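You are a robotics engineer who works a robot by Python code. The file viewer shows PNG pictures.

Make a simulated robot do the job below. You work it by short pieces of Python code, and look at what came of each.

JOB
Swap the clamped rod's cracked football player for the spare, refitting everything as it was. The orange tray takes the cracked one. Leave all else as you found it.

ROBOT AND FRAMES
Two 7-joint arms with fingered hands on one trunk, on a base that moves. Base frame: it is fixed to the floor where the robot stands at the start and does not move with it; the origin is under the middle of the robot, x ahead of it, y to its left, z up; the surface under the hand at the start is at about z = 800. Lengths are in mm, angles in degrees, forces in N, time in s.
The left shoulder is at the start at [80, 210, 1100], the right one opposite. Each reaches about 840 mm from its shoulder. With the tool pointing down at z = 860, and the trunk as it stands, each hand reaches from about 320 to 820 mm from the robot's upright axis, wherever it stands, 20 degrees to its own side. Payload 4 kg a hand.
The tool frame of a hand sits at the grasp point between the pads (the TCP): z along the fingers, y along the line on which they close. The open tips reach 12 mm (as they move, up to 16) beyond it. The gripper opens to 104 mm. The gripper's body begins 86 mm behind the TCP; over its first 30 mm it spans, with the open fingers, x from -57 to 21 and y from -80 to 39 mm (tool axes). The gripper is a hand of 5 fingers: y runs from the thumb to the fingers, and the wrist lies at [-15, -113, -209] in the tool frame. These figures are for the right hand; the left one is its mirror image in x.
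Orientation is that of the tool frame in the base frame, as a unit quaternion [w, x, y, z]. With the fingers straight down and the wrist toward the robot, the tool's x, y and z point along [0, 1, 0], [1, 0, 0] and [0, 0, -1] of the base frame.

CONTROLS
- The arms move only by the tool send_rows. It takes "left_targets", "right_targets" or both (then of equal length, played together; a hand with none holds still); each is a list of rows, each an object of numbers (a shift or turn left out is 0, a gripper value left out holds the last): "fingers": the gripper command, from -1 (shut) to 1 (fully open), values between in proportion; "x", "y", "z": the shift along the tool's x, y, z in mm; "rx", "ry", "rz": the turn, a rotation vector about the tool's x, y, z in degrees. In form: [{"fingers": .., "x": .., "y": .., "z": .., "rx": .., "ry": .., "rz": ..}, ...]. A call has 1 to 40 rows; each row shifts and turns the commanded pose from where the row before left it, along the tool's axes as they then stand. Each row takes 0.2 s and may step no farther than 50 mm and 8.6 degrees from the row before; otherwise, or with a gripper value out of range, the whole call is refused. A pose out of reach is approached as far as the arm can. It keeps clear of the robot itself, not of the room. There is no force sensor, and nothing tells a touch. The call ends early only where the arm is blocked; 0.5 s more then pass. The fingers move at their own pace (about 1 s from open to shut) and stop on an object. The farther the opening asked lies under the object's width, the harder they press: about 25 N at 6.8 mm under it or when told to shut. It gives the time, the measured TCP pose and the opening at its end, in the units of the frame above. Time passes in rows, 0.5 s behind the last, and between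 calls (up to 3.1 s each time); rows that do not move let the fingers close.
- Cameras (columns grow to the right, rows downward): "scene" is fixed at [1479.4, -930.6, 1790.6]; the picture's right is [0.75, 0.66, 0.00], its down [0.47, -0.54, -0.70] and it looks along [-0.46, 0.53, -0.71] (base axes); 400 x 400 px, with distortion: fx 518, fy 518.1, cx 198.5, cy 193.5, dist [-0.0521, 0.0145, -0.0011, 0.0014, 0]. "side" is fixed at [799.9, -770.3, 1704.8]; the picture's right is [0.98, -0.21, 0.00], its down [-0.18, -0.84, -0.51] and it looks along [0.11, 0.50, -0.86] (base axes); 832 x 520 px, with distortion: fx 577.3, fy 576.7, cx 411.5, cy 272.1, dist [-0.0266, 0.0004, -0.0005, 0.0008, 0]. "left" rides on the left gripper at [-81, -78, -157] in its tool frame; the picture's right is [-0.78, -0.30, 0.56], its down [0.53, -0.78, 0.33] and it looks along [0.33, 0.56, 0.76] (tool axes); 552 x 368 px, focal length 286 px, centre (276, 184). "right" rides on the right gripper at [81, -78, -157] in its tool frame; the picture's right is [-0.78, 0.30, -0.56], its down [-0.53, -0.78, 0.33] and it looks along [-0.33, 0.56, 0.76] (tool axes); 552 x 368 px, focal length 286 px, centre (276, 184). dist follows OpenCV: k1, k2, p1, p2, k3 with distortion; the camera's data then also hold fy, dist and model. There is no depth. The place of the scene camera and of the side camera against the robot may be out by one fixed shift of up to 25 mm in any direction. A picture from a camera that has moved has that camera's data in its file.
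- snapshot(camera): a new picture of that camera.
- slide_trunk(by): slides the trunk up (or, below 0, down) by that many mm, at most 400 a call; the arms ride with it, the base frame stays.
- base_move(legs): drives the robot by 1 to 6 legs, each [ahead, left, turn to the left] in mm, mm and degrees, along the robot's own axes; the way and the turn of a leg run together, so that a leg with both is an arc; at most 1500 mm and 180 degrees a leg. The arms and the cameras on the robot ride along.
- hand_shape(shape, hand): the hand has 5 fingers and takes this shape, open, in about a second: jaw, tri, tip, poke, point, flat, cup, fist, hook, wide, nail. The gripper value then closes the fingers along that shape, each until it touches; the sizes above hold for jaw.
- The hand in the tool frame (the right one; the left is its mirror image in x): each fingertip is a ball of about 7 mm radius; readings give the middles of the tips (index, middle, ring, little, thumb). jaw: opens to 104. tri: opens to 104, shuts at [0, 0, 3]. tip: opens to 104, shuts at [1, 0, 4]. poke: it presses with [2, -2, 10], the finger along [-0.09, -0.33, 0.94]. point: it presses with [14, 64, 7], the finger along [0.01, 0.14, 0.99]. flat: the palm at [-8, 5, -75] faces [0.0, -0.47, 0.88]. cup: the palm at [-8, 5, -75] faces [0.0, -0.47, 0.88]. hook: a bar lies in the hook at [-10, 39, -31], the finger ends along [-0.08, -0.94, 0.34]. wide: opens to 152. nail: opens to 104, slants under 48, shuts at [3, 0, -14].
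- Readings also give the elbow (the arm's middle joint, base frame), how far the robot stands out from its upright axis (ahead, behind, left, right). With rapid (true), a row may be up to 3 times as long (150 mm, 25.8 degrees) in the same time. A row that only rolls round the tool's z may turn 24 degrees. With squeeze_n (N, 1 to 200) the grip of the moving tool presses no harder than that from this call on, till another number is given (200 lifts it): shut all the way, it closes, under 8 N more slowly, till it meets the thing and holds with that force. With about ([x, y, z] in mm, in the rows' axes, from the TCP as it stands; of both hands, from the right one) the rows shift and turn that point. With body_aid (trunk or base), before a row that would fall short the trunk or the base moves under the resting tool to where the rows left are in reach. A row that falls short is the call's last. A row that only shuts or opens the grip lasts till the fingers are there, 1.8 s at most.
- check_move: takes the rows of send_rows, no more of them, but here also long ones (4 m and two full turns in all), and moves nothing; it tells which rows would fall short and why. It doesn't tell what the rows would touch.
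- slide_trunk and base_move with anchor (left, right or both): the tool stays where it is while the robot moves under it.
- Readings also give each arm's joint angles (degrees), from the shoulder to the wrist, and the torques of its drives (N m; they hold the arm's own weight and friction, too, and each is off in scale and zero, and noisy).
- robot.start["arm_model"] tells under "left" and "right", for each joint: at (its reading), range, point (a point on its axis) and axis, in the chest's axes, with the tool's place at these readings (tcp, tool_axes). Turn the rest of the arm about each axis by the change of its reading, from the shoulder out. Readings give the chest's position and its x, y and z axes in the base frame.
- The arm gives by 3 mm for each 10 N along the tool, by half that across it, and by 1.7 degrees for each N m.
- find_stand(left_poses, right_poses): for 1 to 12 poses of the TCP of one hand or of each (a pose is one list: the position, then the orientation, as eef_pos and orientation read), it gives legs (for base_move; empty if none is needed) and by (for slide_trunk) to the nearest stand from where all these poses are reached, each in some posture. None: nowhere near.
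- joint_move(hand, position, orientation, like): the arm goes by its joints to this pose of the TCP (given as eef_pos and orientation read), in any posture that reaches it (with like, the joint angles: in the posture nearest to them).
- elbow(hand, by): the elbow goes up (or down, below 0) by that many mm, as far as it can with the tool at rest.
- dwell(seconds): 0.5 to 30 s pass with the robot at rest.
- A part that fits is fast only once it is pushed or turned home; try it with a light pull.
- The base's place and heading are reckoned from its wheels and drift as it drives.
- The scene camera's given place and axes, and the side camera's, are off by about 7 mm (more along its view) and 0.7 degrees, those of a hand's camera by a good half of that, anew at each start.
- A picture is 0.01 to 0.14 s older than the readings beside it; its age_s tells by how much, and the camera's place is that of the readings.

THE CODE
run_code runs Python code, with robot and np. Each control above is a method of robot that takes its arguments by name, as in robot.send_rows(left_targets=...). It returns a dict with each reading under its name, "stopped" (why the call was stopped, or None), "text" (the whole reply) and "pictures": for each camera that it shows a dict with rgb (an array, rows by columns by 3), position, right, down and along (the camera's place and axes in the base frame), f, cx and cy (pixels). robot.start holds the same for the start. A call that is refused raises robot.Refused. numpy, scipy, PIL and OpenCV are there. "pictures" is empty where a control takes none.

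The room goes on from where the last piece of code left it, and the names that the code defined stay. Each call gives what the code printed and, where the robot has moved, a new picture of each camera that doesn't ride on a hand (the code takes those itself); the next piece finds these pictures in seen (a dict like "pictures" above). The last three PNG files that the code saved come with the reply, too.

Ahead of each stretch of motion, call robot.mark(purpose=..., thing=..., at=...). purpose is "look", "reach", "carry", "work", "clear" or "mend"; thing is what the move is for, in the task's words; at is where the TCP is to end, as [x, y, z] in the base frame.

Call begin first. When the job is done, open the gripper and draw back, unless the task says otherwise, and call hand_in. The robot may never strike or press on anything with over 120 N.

Request:
begin()

```text
The code runs in /workdir/runs/start0.
t: 0.0
left_eef_pos: [553.4, 73.8, 1007.5]
left_orientation: [-0.001, 0.707, 0.707, -0.001]
left_gripper_width: 103.5
left_shape: jaw
left_fingertips: [[-5.9, 58.0, 3.3], [11.5, 59.8, 4.5], [28.0, 59.7, -0.4], [43.0, 56.7, -18.7], [0.0, -59.3, 1.8]]
left_joint angles: [-25.8, 62.9, 9.6, 90.2, -21.7, -114.5, 2.8]
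left_joint torques: [-0.04, 14.6, -0.49, 3.57, 0.06, 0.86, 0.0]
left_elbow: [310.1, 94.1, 948.4]
right_eef_pos: [451.9, -367.1, 979.5]
right_orientation: [-0.001, 0.707, 0.707, 0.0]
right_gripper_width: 103.6
right_shape: jaw
right_fingertips: [[6.3, 57.7, 2.6], [-10.7, 58.6, 4.7], [-27.6, 59.0, -0.5], [-43.2, 57.2, -19.1], [0.6, -58.9, 1.4]]
right_joint angles: [54.9, 56.5, -25.5, 107.9, 45.9, -115.4, 3.6]
right_joint torques: [-0.2, 11.23, 2.06, 2.44, -0.03, 0.9, 0.29]
right_elbow: [209.4, -409.1, 919.2]
trunk travel left (down, up): [-475.0, 365.0]
robot x, y, heading: [0.2, 0.3, -0.1]
stands out: [630.0, 270.0, 295.0, 481.0]
chest position: [3.4, -2.4, 1099.7]
chest axes: [[1.0, 0.0, -0.0027], [0.0, 1.0, 0.0012], [0.0027, -0.0012, 1.0]]
at 0 s; pictures: scene, side
```

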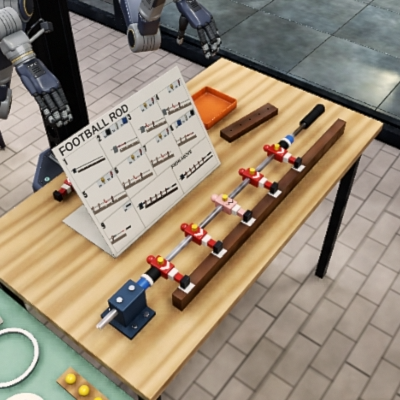

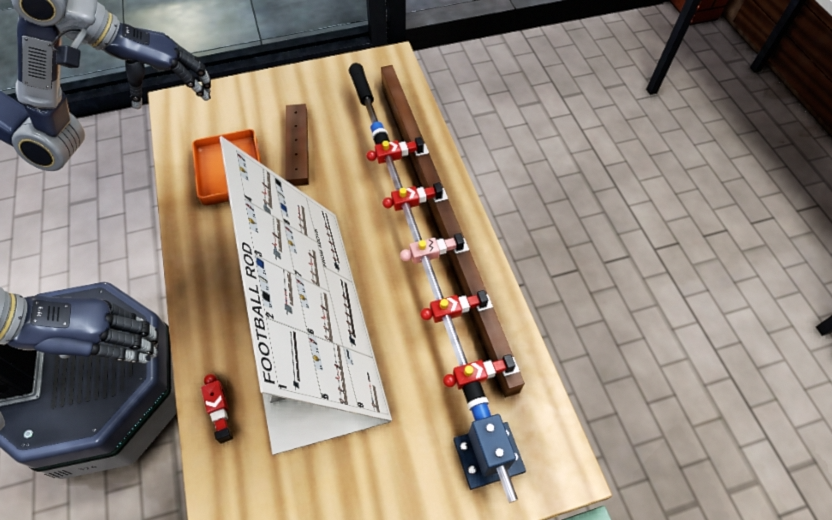

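```python
import numpy as np, cv2, json
from PIL import Image
print(robot.start.keys())
print(robot.start['arm_model'])
P={}
for c in ['scene','side','left','right']:
    r=robot.snapshot(camera=c)
    P[c]=r['pictures'][c]
    print(c,{k:v for k,v in P[c].items() if k!='rgb'})
def save(a,name,s=1,box=None):
    im=Image.fromarray(np.asarray(a).astype(np.uint8))
    if box: im=im.crop(box)
    if s!=1: im=im.resize((int(im.width*s),int(im.height*s)),Image.BICUBIC)
    im.save(name)
save(P['scene']['rgb'],'scene.png',3)
save(P['left']['rgb'],'left.png',2)
save(P['right']['rgb'],'right.png',2)
```

```text
dict_keys(['stopped', 'text', 't', 'left_eef_pos', 'left_orientation', 'left_gripper_width', 'left_shape', 'left_fingertips', 'left_joint angles', 'left_joint torques', 'left_elbow', 'right_eef_pos', 'right_orientation', 'right_gripper_width', 'right_shape', 'right_fingertips', 'right_joint angles', 'right_joint torques', 'right_elbow', 'trunk travel left (down, up)', 'robot x, y, heading', 'stands out', 'chest position', 'chest axes', 'pictures', 'arm_model'])
{'left': {'at': [-25.85, 62.86, 9.59, 90.21, -21.69, -114.54, 2.82], 'range': [[-107.0, 107.0], [-66.0, 124.0], [-147.0, 147.0], [2.0, 147.0], [-164.0, 164.0], [-115.0, 115.0], [-172.0, 172.0]], 'point': [[76.9, 211.4, 70.0], [77.1, 211.4, 0.0], [149.2, 176.4, -40.8], [308.2, 95.7, -153.6], [337.4, 99.3, -60.1], [433.7, 90.4, 119.6], [476.1, 90.3, 63.8]], 'axis': [[-0.0027, 0.0012, 1.0], [-0.436, -0.9, -0.0001], [-0.8021, 0.3885, 0.4535], [-0.3619, -0.9203, 0.1484], [-0.4721, 0.0437, -0.8805], [-0.0392, -0.9988, -0.0285], [-0.6051, 0.001, 0.7961]], 'slides': [False, False, False, False, False, False, False], 'tcp': [548.1, 75.1, -89.2], 'tool_axes': [[0.0, 1.0, -0.0013], [1.0, 0.0, 0.0041], [0.0041, -0.0013, -1.0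]]}, 'right': {'at': [54.85, 56.49, -25.48, 107.87, 45.89, -115.4, 3.62], 'range': [[-107.0, 107.0], [-66.0, 124.0], [-147.0, 147.0], [2.0, 147.0], [-164.0, 164.0], [-115.0, 115.0], [-172.0, 172.0]], 'point': [[76.9, -208.6, 70.6], [77.1, -208.6, 0.6], [120.4, -270.1, -48.9], [208.8, -410.2, -179.5], [239.7, -390.6, -88.5], [333.1, -378.8, 92.4], [375.5, -378.9, 36.7]], 'axis': [[0.0027, -0.0012, -1.0], [-0.8177, -0.5757, -0.0015], [0.4815, -0.6825, -0.5499], [-0.6023, -0.7135, 0.358], [0.4582, 0.0583, 0.887], [0.0501, -0.998, 0.0397], [0.6052, -0.0013, -0.7961]], 'slides': [False, False, False, False, False, False, False], 'tcp': [447.5, -364.1, -116.4], 'tool_axes': [[0.0001, 1.0, -0.0015], [1.0, -0.0001, 0.0042], [0.0042, -0.0015, -1.0]]}}
scene {'position': array([1479.4, -930.6, 1790.6]), 'right': array([0.7521, 0.659 , 0.    ]), 'down': array([ 0.4698, -0.5361, -0.7013]), 'along': array([-0.4622,  0.5275, -0.7128]), 'f': 518.0, 'cx': 198.5, 'cy': 193.5, 'fy': 518.1, 'dist': array([-0.0521,  0.0145, -0.0011,  0.0014,  0.    ]), 'model': 'radial', 'age_s': 0.119}
side {'position': array([ 799.9, -770.3, 1704.8]), 'right': array([ 0.9771, -0.2126,  0.    ]), 'down': array([-0.1824, -0.8382, -0.514 ]), 'along': array([ 0.1093,  0.5022, -0.8578]), 'f': 577.3, 'cx': 411.5, 'cy': 272.1, 'fy': 576.7, 'dist': array([-0.0266,  0.0004, -0.0005,  0.0008,  0.    ]), 'model': 'radial', 'age_s': 0.118}
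left {'position': array([ 474.8,   -8.6, 1166. ]), 'right': array([-0.2982, -0.7748, -0.5573]), 'down': array([-0.7767,  0.5364, -0.3302]), 'along': array([ 0.5548,  0.3344, -0.7618]), 'f': 286.5, 'cx': 276.0, 'cy': 184.0, 'age_s': 0.022}
right {'position': array([ 373.5, -284.5, 1136.8]), 'right': array([ 0.2974, -0.777 ,  0.5548]), 'down': array([-0.7772, -0.5346, -0.332 ]), 'along': array([ 0.5545, -0.3325, -0.7629]), 'f': 286.5, 'cx': 276.0, 'cy': 184.0, 'age_s': 0.025}
at 0 s; pictures: scene.png, left.png, right.png
```

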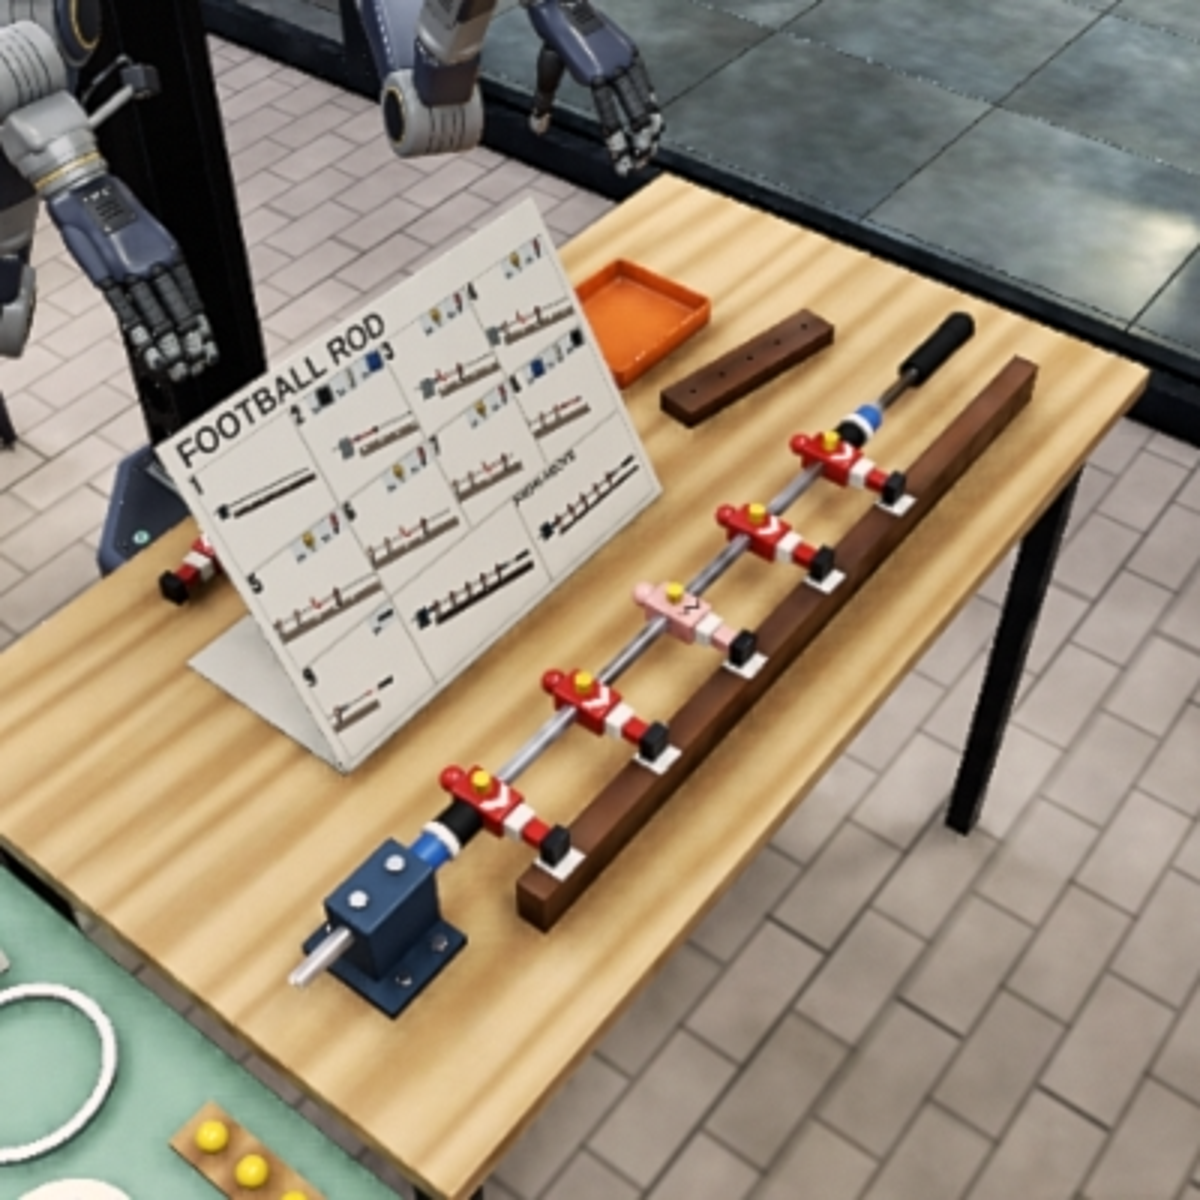

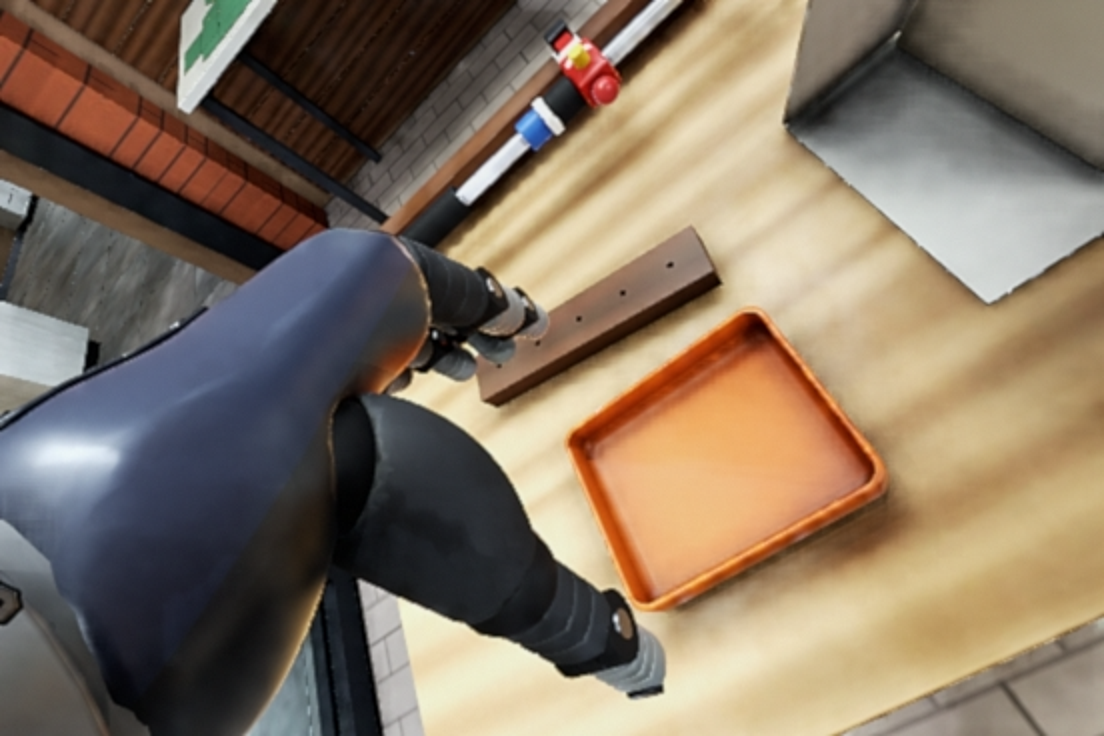

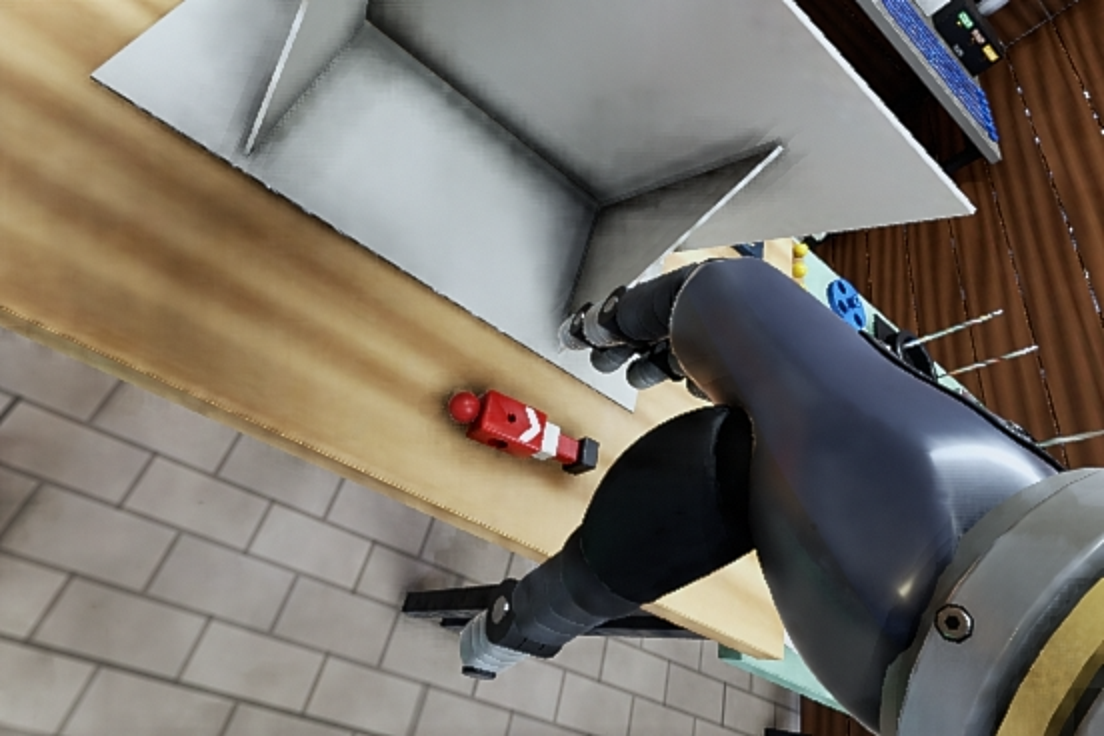

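```python
acc={}
def avg(c,n=8):
    L=[robot.snapshot(camera=c)['pictures'][c] for i in range(n)]
    p=dict(L[-1]); p['rgb']=np.mean([l['rgb'].astype(float) for l in L],0)
    print(c,np.std([l['rgb'].astype(float) for l in L],0).mean())
    return p
S0=avg('side');C0=avg('scene')
save(S0['rgb'],'a.png',5,(320,40,520,280))
save(S0['rgb'],'b.png',5,(380,270,580,520))
a=np.rot90(S0['rgb'][120:460,200:410],-1)
save(a,'c.png',4)
```

```text
side 0.6888731063956933
scene 0.6888959869731984
at 0 s; pictures: a.png, b.png, c.png
```

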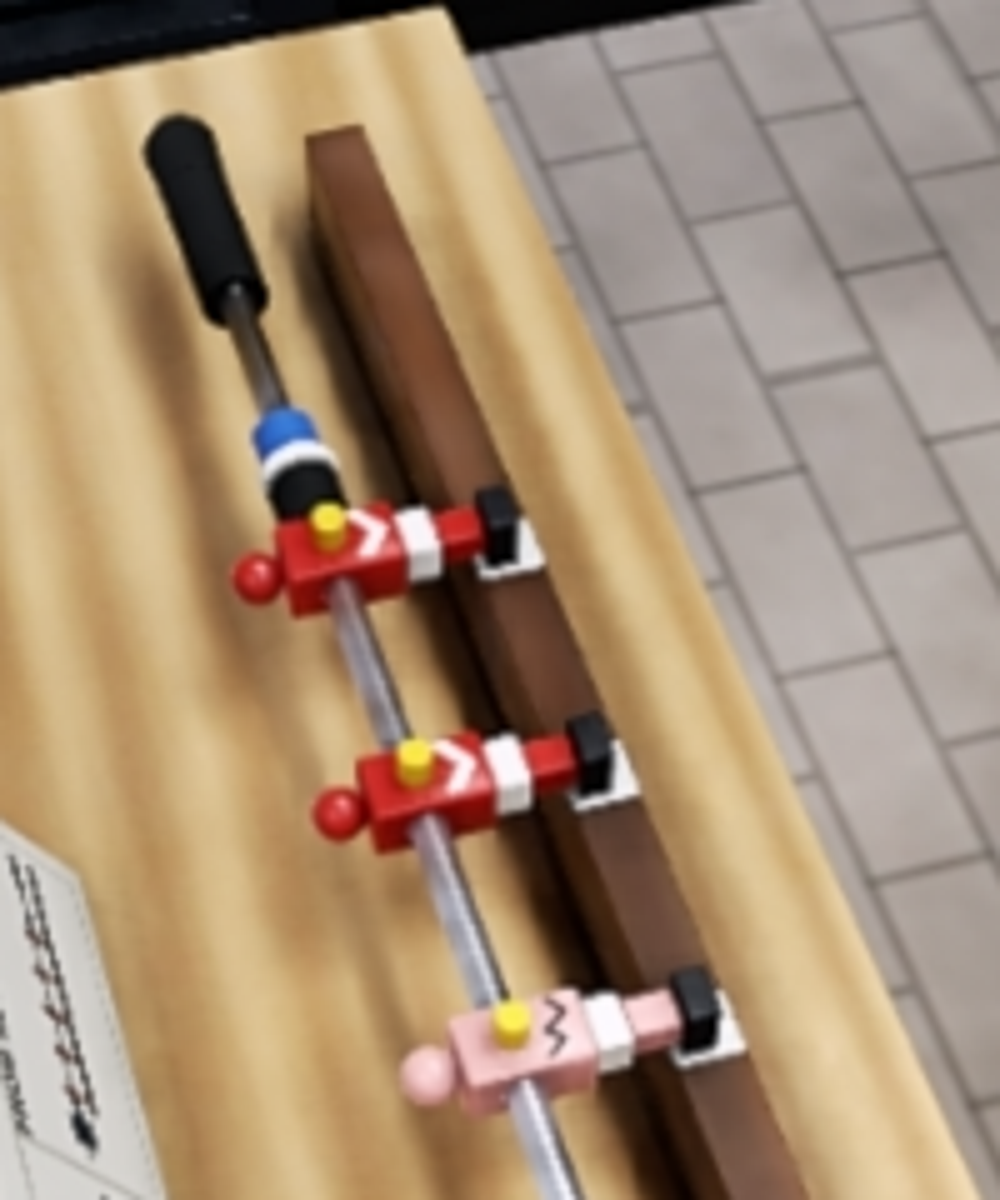

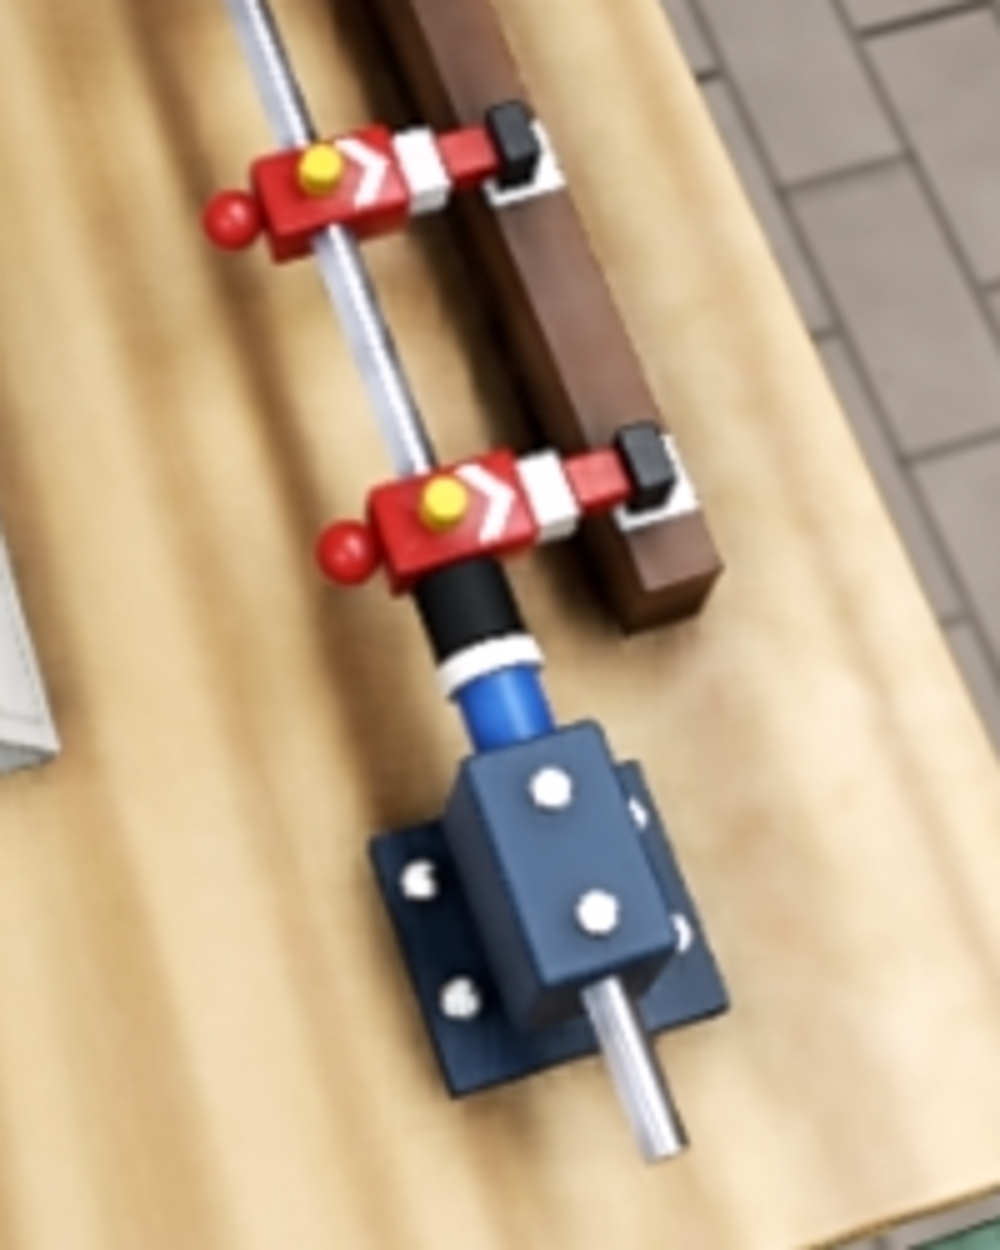

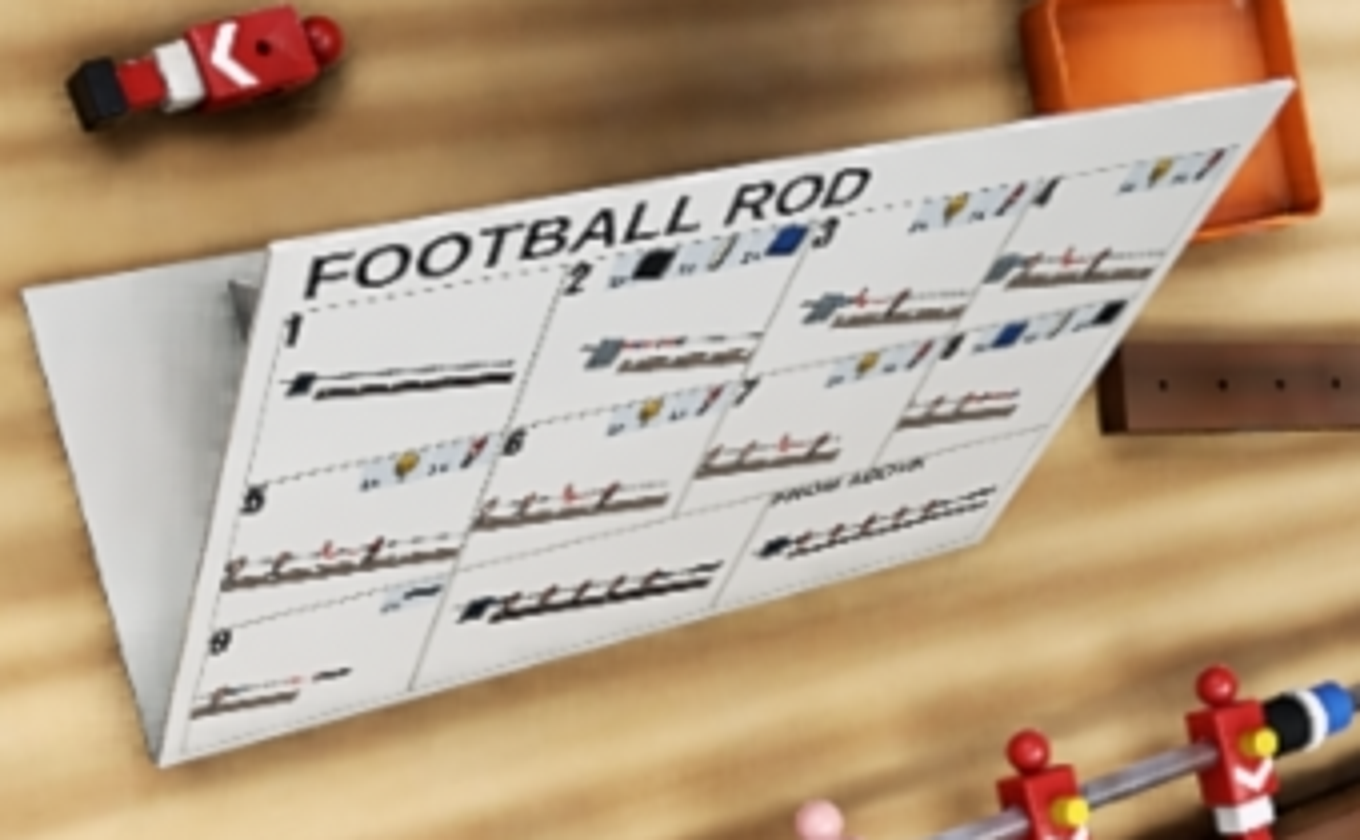

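```python
from scipy.spatial.transform import Rotation as Rot
from scipy.optimize import least_squares
np.set_printoptions(precision=1,suppress=True,linewidth=160)
def camR(p):
    M=np.array([p['right'],p['down'],p['along']],float)
    U,_,Vt=np.linalg.svd(M); return U@Vt
def proj(p,X):
    X=np.atleast_2d(np.array(X,float)); c=(X-p['position'])@camR(p).T
    x=c[:,0]/c[:,2]; y=c[:,1]/c[:,2]
    if 'dist' in p:
        k1,k2,p1,p2,k3=p['dist']; r2=x*x+y*y; g=1+k1*r2+k2*r2*r2+k3*r2**3
        x,y=x*g+2*p1*x*y+p2*(r2+2*x*x), y*g+p1*(r2+2*y*y)+2*p2*x*y
    return np.stack([p['f']*x+p['cx'],p.get('fy',p['f'])*y+p['cy']],1)
def ray(p,uv):
    K=np.array([[p['f'],0,p['cx']],[0,p.get('fy',p['f']),p['cy']],[0,0,1.]])
    n=cv2.undistortPoints(np.array([[uv]],float),K,np.array(p.get('dist',np.zeros(5)),float))[0,0]
    d=np.array([n[0],n[1],1.])@camR(p); return d/np.linalg.norm(d)
def onz(p,uv,z):
    d=ray(p,uv); return p['position']+d*(z-p['position'][2])/d[2]
def tri(*obs):
    A=np.zeros((3,3));b=np.zeros(3)
    for p,uv in obs:
        d=ray(p,uv);M=np.eye(3)-np.outer(d,d);A+=M;b+=M@p['position']
    X=np.linalg.solve(A,b)
    return X,[float(np.round(np.linalg.norm(np.cross(X-p['position'],ray(p,uv))),1)) for p,uv in obs]
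A_=lambda u,v:(320+u/5-.5,40+v/5-.5)
B_=lambda u,v:(380+u/5-.5,270+v/5-.5)
c_=lambda u,v:(u/3-.5,v/3-.5)
pts={'pin5':(A_(328,519),c_(829,438)),'pin4':(A_(415,755),c_(757,511)),'pin3':(A_(511,1018),c_(675,590)),'pin2':(B_(320,163),c_(583,680)),'pin1':(B_(443,497),c_(481,778)),
'head5':(A_(257,578),c_(801,444)),'head4':(A_(339,813),c_(727,516)),'head3':(A_(427,1076),c_(646,594)),'head2':(B_(232,219),c_(554,682)),'head1':(B_(346,551),c_(452,779)),
'bolt1':(B_(550,787),c_(395,862)),'bolt2':(B_(597,912),c_(358,899)),'rodend':(B_(667,1152),c_(297,978)),
'gripend':(A_(178,143),c_(962,324)),
'tabFL':((410,42),c_(1148,372)),'tabNL':((149,92),c_(667,173)),'tabFR':((611,495),c_(447,1198)),
'boardTL':((222,136),c_(530,198)),'boardTR':((261,392),c_(157,448)),'boardBR':((391,420),c_(345,770)),'boardBL':((336,215),c_(661,492)),'boardbaseR':((273,454),c_(188,663)),
'railR_far':(B_(722,567),c_(547,905)),'railL_far':(A_(362,126),c_(1037,366)),'railL_near':(A_(306,136),c_(1018,355)),
'blockL_far':((306,104),c_(833,323)),'blockL_near':((286,105),c_(806,309)),
'foot5':(A_(497,500),c_(896,482)),'foot1':(B_(647,455),c_(559,838)),
}
T0={}
for k,(a,b) in pts.items():
    X,e=tri((S0,a),(C0,b));T0[k]=X;print(k,X,e)
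print('spare',onz(S0,(209,380),815),onz(S0,(224,434),825))
r_=lambda u,v:(u/2-.5,v/2-.5)
print(tri((S0,(210,380)),(P['right'],r_(464,406))))
print(tri((S0,A_(257,578)),(C0,c_(801,444)),(P['left'],r_(602,90))))
print('tray',[onz(P['left'],r_(*q),825) for q in [(568,440),(755,305),(890,480),(645,612)]])
print('holes',[onz(P['left'],r_(*q),825) for q in [(670,264),(623,292),(579,318),(538,342),(499,365)]])
```

```text
pin5 [919.7  26.1 866.3] [5.1, 5.1]
pin4 [929.2 -96.3 866. ] [5.6, 5.6]
pin3 [ 937.6 -220.3  869. ] [5.8, 5.8]
pin2 [ 946.2 -343.7  870.9] [4.8, 4.8]
pin1 [ 954.5 -466.1  874.2] [4.4, 4.4]
head5 [889.9  26.5 840.8] [6.3, 6.3]
head4 [899.1 -98.4 842.6] [6.0, 6.0]
head3 [ 907.2 -221.   843.6] [6.4, 6.4]
head2 [ 916.6 -345.9  847.6] [5.1, 5.1]
head1 [ 924.8 -468.5  849.9] [4.1, 4.1]
bolt1 [ 961.2 -559.7  875.7] [4.3, 4.3]
bolt2 [ 964.1 -597.4  875.8] [3.9, 3.9]
rodend [ 968.2 -660.8  856.2] [4.2, 4.2]
gripend [901.2 293.2 837.6] [6.3, 6.3]
tabFL [1057.3  432.6  776.1] [5.2, 5.2]
tabNL [420.2 402.5 771.8] [9.4, 9.4]
tabFR [1128.2 -680.8  787.2] [1.1, 1.1]
boardTL [ 649.2  -78.1 1053.8] [7.1, 7.1]
boardTR [ 677.7 -506.6 1060.3] [7.6, 7.6]
boardBR [ 826.2 -496.5  802.7] [5.4, 5.4]
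boardBL [800.1 -68.8 791.9] [6.3, 6.3]
boardbaseR [ 637.7 -508.1  799.5] [6.9, 6.9]
railR_far [1043.6 -492.2  827.5] [3.5, 3.5]
railL_far [987.  303.1 822.7] [5.4, 5.4]
railL_near [961.7 308.5 819.1] [6.9, 6.9]
blockL_far [779.4 240.2 806.9] [8.5, 8.5]
blockL_near [734.8 256.4 796.5] [7.2, 7.2]
foot5 [990.3  35.8 849.1] [3.6, 3.6]
foot1 [1024.6 -459.   855.7] [5.0, 5.0]
spare [ 548.6 -379.2  815. ] [ 570.5 -476.5  825. ]
(array([ 547.5, -377. ,  807.5]), [0.9, 0.9])
(array([895.6,   0.5, 864.9]), [9.6, 12.1, 5.9])
tray [array([662.9, 150.2, 825. ]), array([673.3,  -8.1, 825. ]), array([542.5, -13.7, 825. ]), array([535.9, 141.9, 825. ])]
holes [array([741.,  24., 825.]), array([745.1,  64.2, 825. ]), array([749.5, 104.6, 825. ]), array([754.1, 144.9, 825. ]), array([758.6, 186.1, 825. ])]
at 0 s; pictures: none, as the robot has not moved
```

```python
def topview(p,z,xr,yr,s):
    xs=np.arange(xr[1],xr[0],-s); ys=np.arange(yr[1],yr[0],-s)
    X,Y=np.meshgrid(xs,ys,indexing='ij')
    W=np.stack([X.ravel(),Y.ravel(),np.full(X.size,z)],1)
    c=(W-p['position'])@camR(p).T
    uv=proj(p,W); bad=(c[:,2]<1)|(np.hypot(c[:,0],c[:,1])/np.maximum(c[:,2],1e-6)>1.3); uv[bad]=-10
    return cv2.remap(p['rgb'].astype(np.float32),uv[:,0].reshape(X.shape).astype(np.float32),uv[:,1].reshape(X.shape).astype(np.float32),cv2.INTER_CUBIC).clip(0,255).astype(np.uint8)
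def grid(im,xr,yr,s,step):
    im=im.copy()
    for x in np.arange(np.ceil(xr[0]/step)*step,xr[1],step):
        v=int(round((xr[1]-x)/s)); cv2.line(im,(0,v),(im.shape[1],v),(0,255,255),1); cv2.putText(im,str(int(x)),(2,v-2),0,.45,(0,255,0),1)
    for y in np.arange(np.ceil(yr[0]/step)*step,yr[1],step):
        u=int(round((yr[1]-y)/s)); cv2.line(im,(u,0),(u,im.shape[0]),(0,255,255),1); cv2.putText(im,str(int(y)),(u+2,12),0,.45,(0,255,0),1)
    return im
xr=(-800,3000);yr=(-1500,2200)
save(grid(topview(S0,0,xr,yr,4),xr,yr,4,500),'a.png')
save(grid(topview(C0,0,xr,yr,4),xr,yr,4,500),'b.png')
xr=(300,1250);yr=(-800,550)
save(grid(topview(S0,790,xr,yr,1),xr,yr,1,100),'c.png')
```

```text
at 0 s; pictures: a.png, b.png, c.png
```

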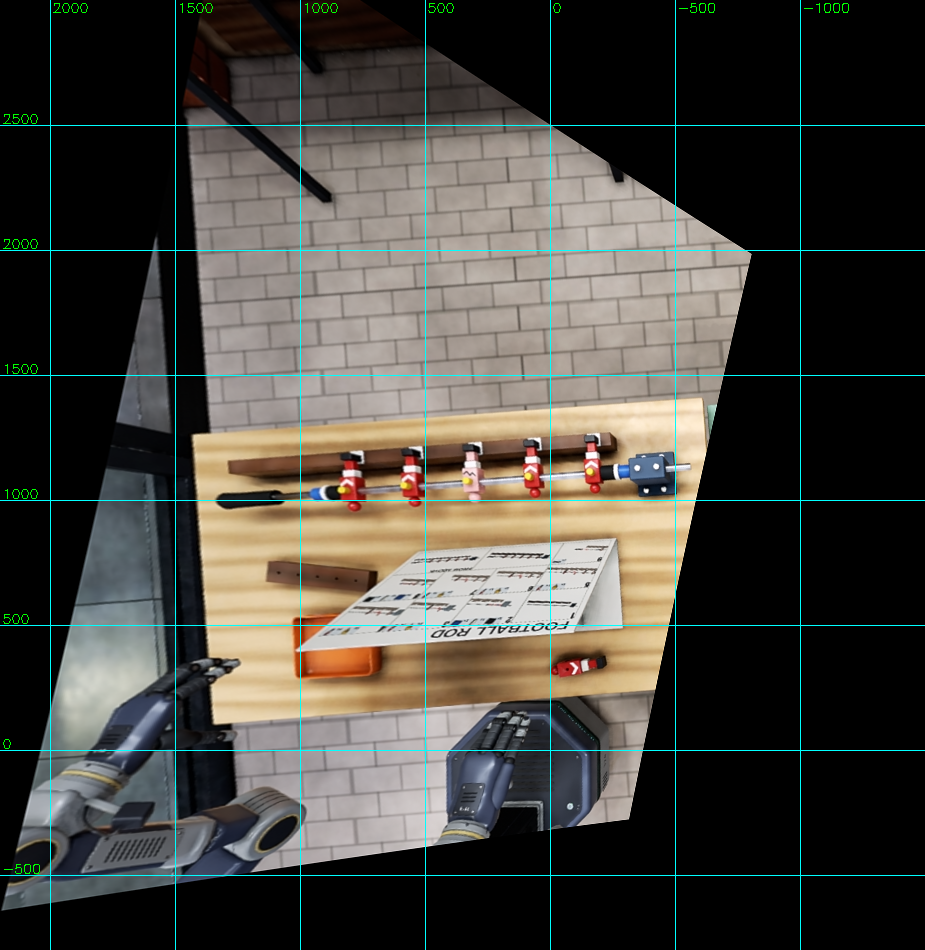

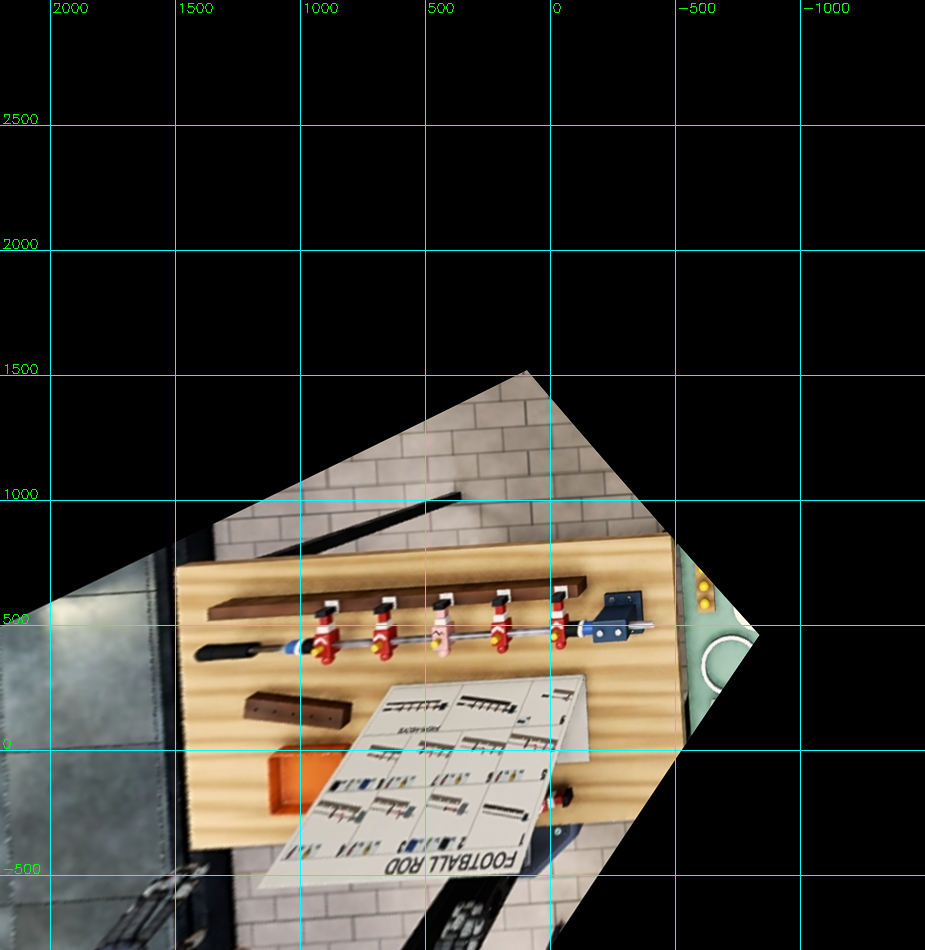

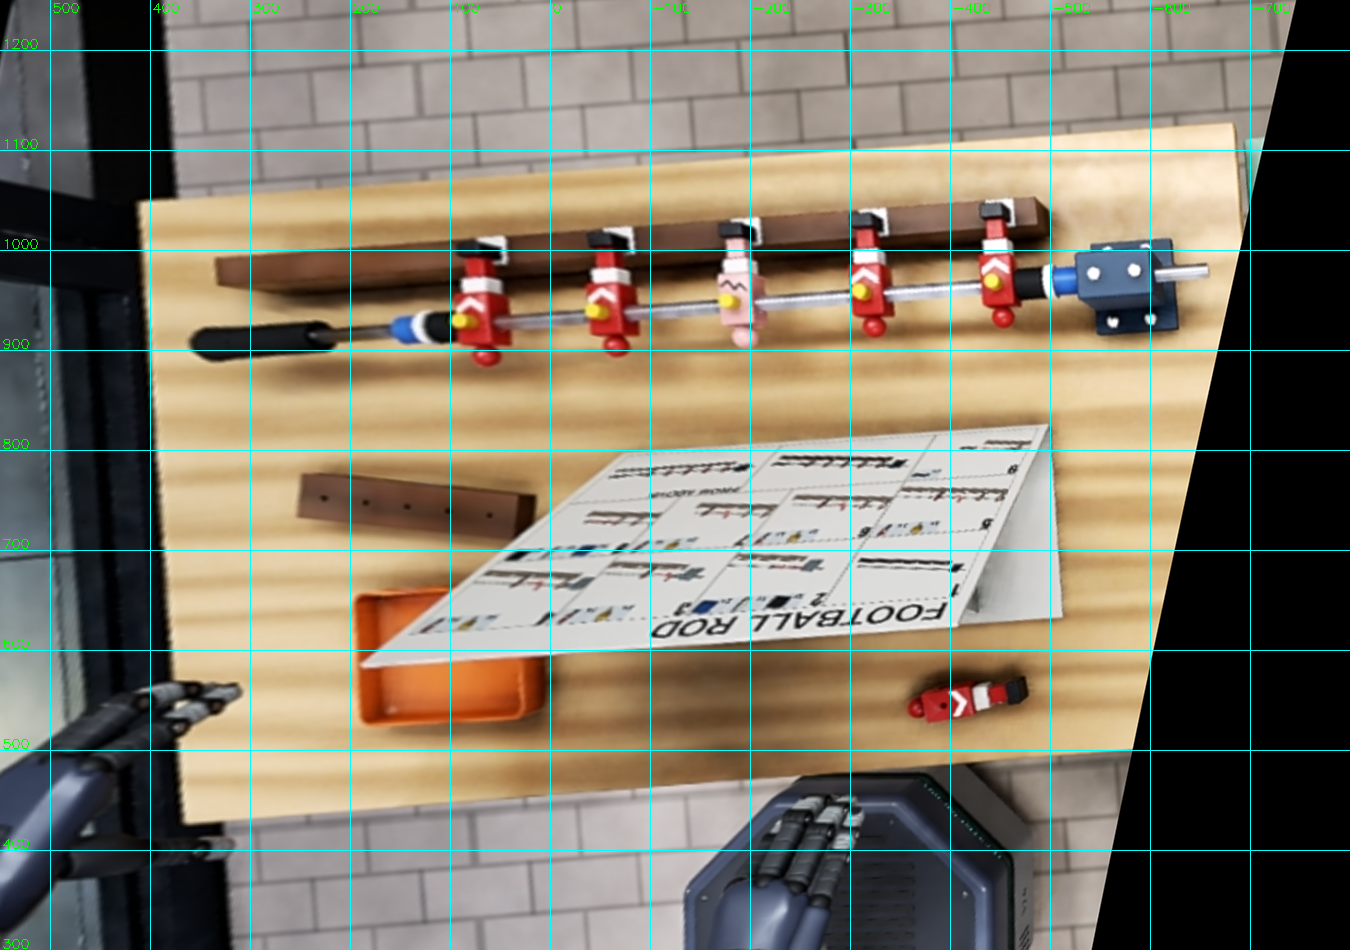

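```python
L0=avg('left');R0=avg('right')
save(L0['rgb'],'a.png',6,(180,0,380,220))
save(R0['rgb'],'b.png',8,(200,150,340,260))
save(S0['rgb'],'c.png',7,(180,85,330,215))
print(robot.snapshot(camera='left').keys())
print(robot.start['text'])
```

```text
left 2.5550650200676563
right 5.145420587705145
dict_keys(['stopped', 'text', 'taken', 'pictures'])
t: 0.0
left_eef_pos: [553.4, 73.8, 1007.5]
left_orientation: [-0.001, 0.707, 0.707, -0.001]
left_gripper_width: 103.5
left_shape: jaw
left_fingertips: [[-5.9, 58.0, 3.3], [11.5, 59.8, 4.5], [28.0, 59.7, -0.4], [43.0, 56.7, -18.7], [0.0, -59.3, 1.8]]
left_joint angles: [-25.8, 62.9, 9.6, 90.2, -21.7, -114.5, 2.8]
left_joint torques: [-0.04, 14.6, -0.49, 3.57, 0.06, 0.86, 0.0]
left_elbow: [310.1, 94.1, 948.4]
right_eef_pos: [451.9, -367.1, 979.5]
right_orientation: [-0.001, 0.707, 0.707, 0.0]
right_gripper_width: 103.6
right_shape: jaw
right_fingertips: [[6.3, 57.7, 2.6], [-10.7, 58.6, 4.7], [-27.6, 59.0, -0.5], [-43.2, 57.2, -19.1], [0.6, -58.9, 1.4]]
right_joint angles: [54.9, 56.5, -25.5, 107.9, 45.9, -115.4, 3.6]
right_joint torques: [-0.2, 11.23, 2.06, 2.44, -0.03, 0.9, 0.29]
right_elbow: [209.4, -409.1, 919.2]
trunk travel left (down, up): [-475.0, 365.0]
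robot x, y, heading: [0.2, 0.3, -0.1]
stands out: [630.0, 270.0, 295.0, 481.0]
chest position: [3.4, -2.4, 1099.7]
chest axes: [[1.0, 0.0, -0.0027], [0.0, 1.0, 0.0012], [0.0027, -0.0012, 1.0]]
at 0 s; pictures: a.png, b.png, c.png
```

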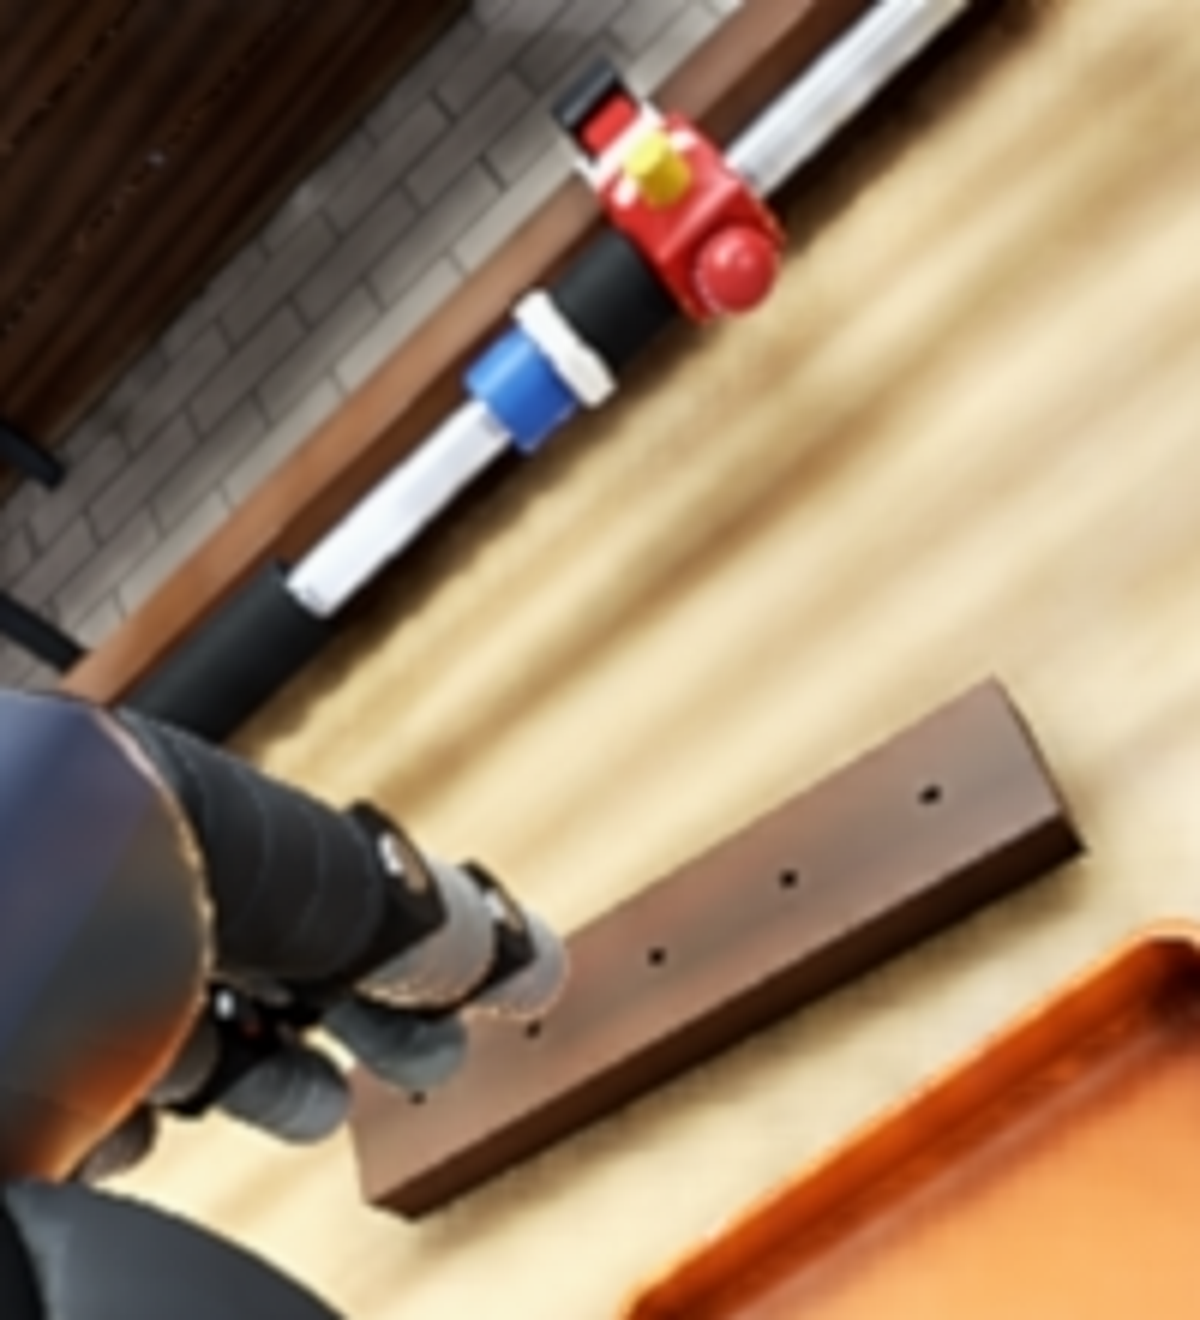

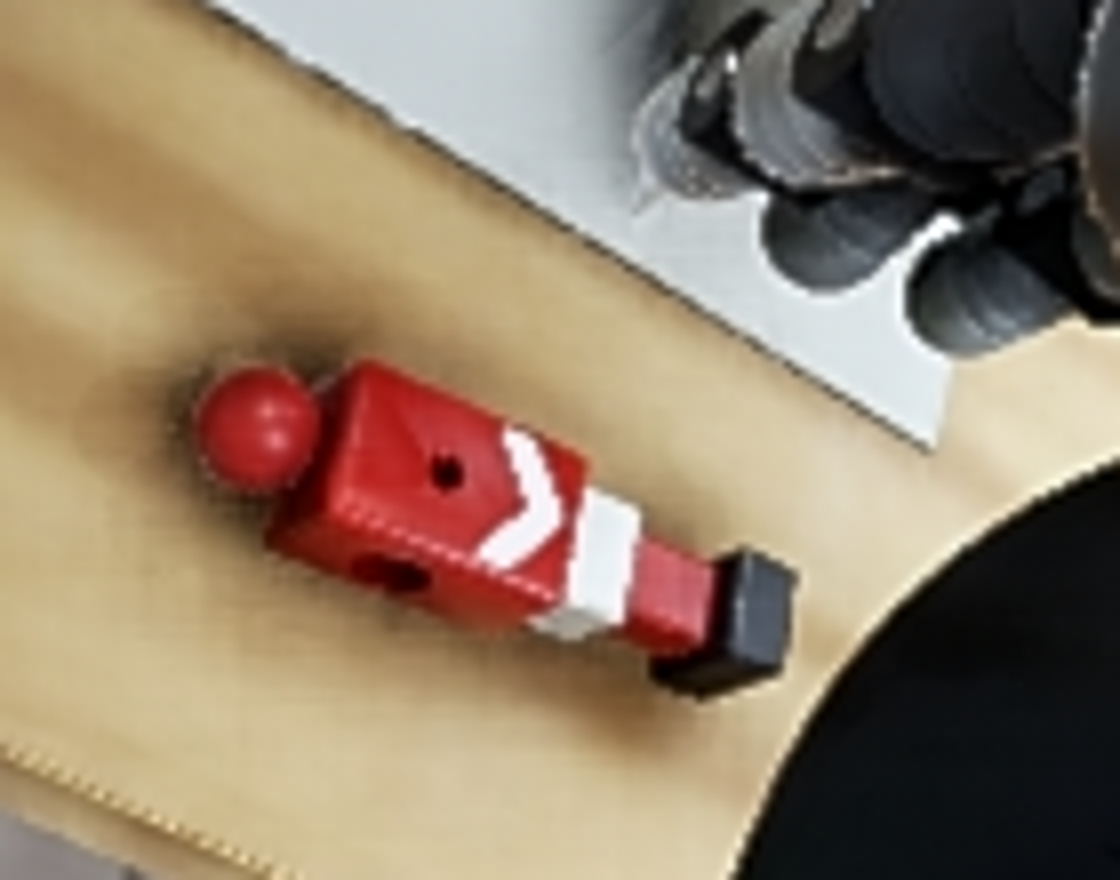

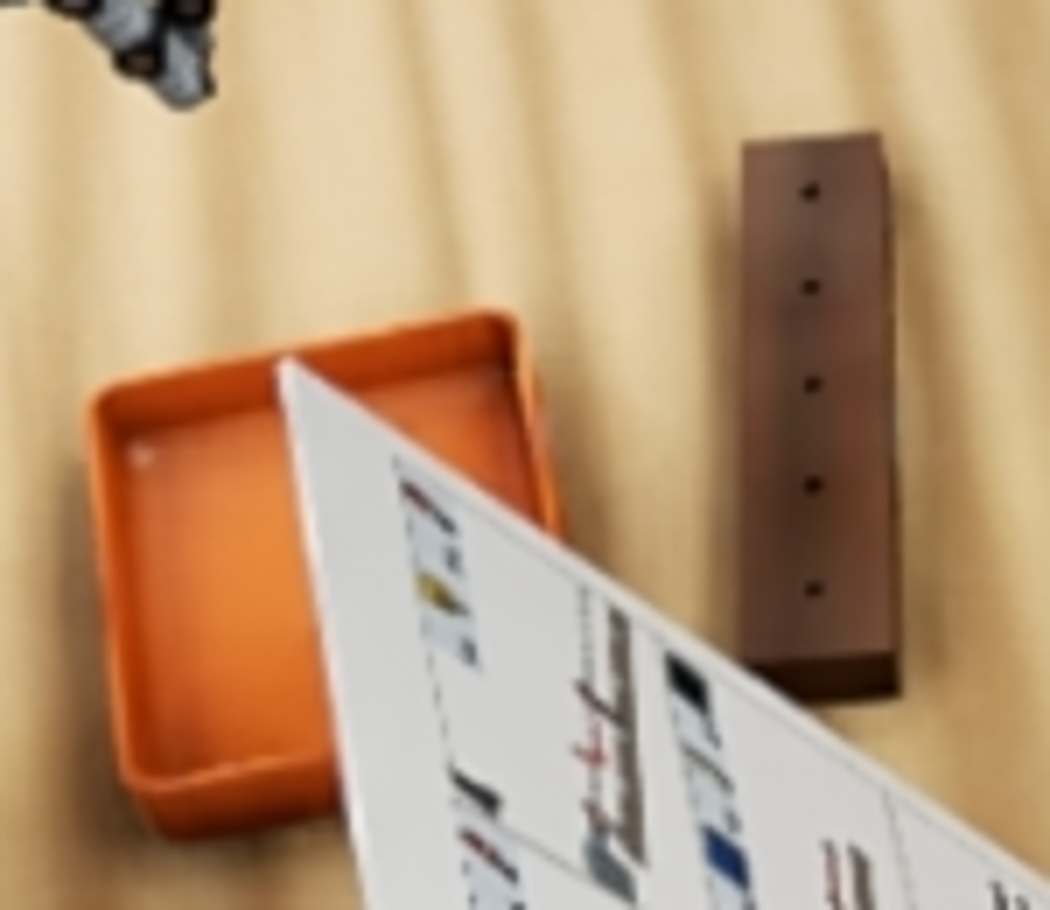

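```python
La=lambda u,v:(180+u/6-.5,v/6-.5); Rb=lambda u,v:(200+u/8-.5,150+v/8-.5); Sc=lambda u,v:(180+u/7-.5,85+v/7-.5)
obs={k:{'S':a,'C':b} for k,(a,b) in pts.items() if k not in('blockL_far','blockL_near','railR_far','foot5','foot1','gripend','railL_near','railL_far')}
obs['pin5']['L']=La(647,155); obs['head5']['L']=La(735,268)
for i,(l,s,c) in enumerate(zip([(931,794),(788,879),(657,956),(533,1028),(417,1098)],[(813,589),(813,485),(812,383),(811,286),(810,191)],[(692,389),(722,374),(750,358),(777,343),(804,328)])):
    obs['h%d'%i]={'L':La(*l),'S':Sc(*s)}
obs['bk1']={'L':La(993,678),'S':Sc(892,650),'C':c_(688,410)}
obs['bk2']={'L':La(366,1200),'S':Sc(742,142),'C':c_(806,309)}
obs['sphead']={'R':Rb(258,428),'S':(200+(840-39)/4*0+ (39)/4-.5,460-321/4-.5)}
obs['sphole']={'R':Rb(446,471),'S':(200+46/4-.5,460-263/4-.5)}
obs['boardbaseR']['R']=Rb(933,450)
obs['boardTR']['R']=r_(975,210)
obs['boardBL']['L']=r_(785,123)
obs['boardbaseL']={'L':r_(990,304),'R':r_(91,76)}
cams={'S':S0,'C':C0,'L':L0,'R':R0}
def adj(p,d):
    q=dict(p); Rm=Rot.from_rotvec(np.radians(d[3:6])).as_matrix(); M=camR(p)@Rm.T
    q['position']=p['position']+d[:3]; q['right'],q['down'],q['along']=M; return q
names=list(obs); X0=np.array([tri(*[(cams[c],uv) for c,uv in obs[k].items()])[0] for k in names])
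def unpack(x):
    sh=x[:3]; cs={}
    for i,c in enumerate('SCLR'):
        d=x[3+6*i:9+6*i].copy()
        if c in 'SC': d[:3]+=sh
        cs[c]=adj(cams[c],d)
    return cs,x[27:].reshape(-1,3)
def res(x):
    cs,X=unpack(x); r=[x[:3]/15]
    for i,c in enumerate('SCLR'):
        d=x[3+6*i:9+6*i]; s=(6,.5) if c in'SC' else (2.5,.25)
        r+= [d[:3]/s[0],d[3:]/s[1]]
    for k,Xk in zip(names,X):
        for c,uv in obs[k].items(): r.append((proj(cs[c],Xk)[0]-uv)/(0.5 if k[0] in'hps' else 1.0))
    D=dict(zip(names,X))
    for grp in (['pin%d'%i for i in range(1,6)],['head%d'%i for i in range(1,6)],['h%d'%i for i in range(5)]+['bk1','bk2'],['tabFL','tabNL','tabFR','boardbaseR','boardbaseL']):
        z=np.array([D[g][2] for g in grp]); r.append((z-z.mean())/1.0)
    r.append([(D['tabFL'][2]-800)/10])
    return np.concatenate(r)
sol=least_squares(res,np.r_[np.zeros(27),X0.ravel()],loss='soft_l1')
cs,X=unpack(sol.x); W=dict(zip(names,X))
print(sol.x[:3]);print(np.round(sol.x[3:27].reshape(4,6),2).tolist(), np.sqrt(np.mean(sol.fun**2)))
for k in names: print(k,W[k])
calS=sol.x[3:9]+np.r_[sol.x[:3],0,0,0]; calC=sol.x[9:15]+np.r_[sol.x[:3],0,0,0]
```

```text
[-9.6  0.8  7.2]
[[2.76, -0.17, 4.12, -0.45, -0.13, -0.26], [-4.92, 0.3, -2.56, -0.35, -0.35, 0.64], [0.92, 2.36, -4.38, 0.16, 0.23, 0.04], [-0.66, -2.42, 2.82, -0.21, -0.08, -0.04]] 0.41031269887363164
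pin5 [914.9  -2.4 887.6]
pin4 [ 923.9 -121.4  887.1]
pin3 [ 932.  -240.3  887.2]
pin2 [ 940.6 -359.7  887.1]
pin1 [ 948.9 -478.8  887.4]
head5 [886.   -4.2 863.9]
head4 [ 894.4 -123.2  863.2]
head3 [ 902.2 -242.1  863.1]
head2 [ 911.5 -361.8  863.3]
head1 [ 919.5 -481.2  863.3]
bolt1 [ 955.7 -570.9  887.9]
bolt2 [ 958.6 -608.   887.4]
rodend [ 962.7 -671.2  867.2]
tabFL [1048.5  386.7  802. ]
tabNL [433.7 347.7 801.9]
tabFR [1122.1 -690.8  801.8]
boardTL [ 649.9 -104.6 1071.1]
boardTR [ 670.7 -515.3 1062. ]
boardBR [ 821.4 -508.9  813.4]
boardBL [795.5 -91.9 807.7]
boardbaseR [ 630.7 -518.6  801.7]
h0 [735.6  27.1 825.2]
h1 [740.1  67.1 824.9]
h2 [744.4 106.7 825.1]
h3 [748.9 146.5 825.1]
h4 [753.  187.  824.9]
bk1 [753.6   0.5 825.1]
bk2 [734.9 212.6 824.9]
sphead [ 543.8 -380.5  815.6]
sphole [ 548.9 -409.8  826.8]
boardbaseL [ 604.2 -104.3  801.9]
at 0 s; pictures: none, as the robot has not moved
```

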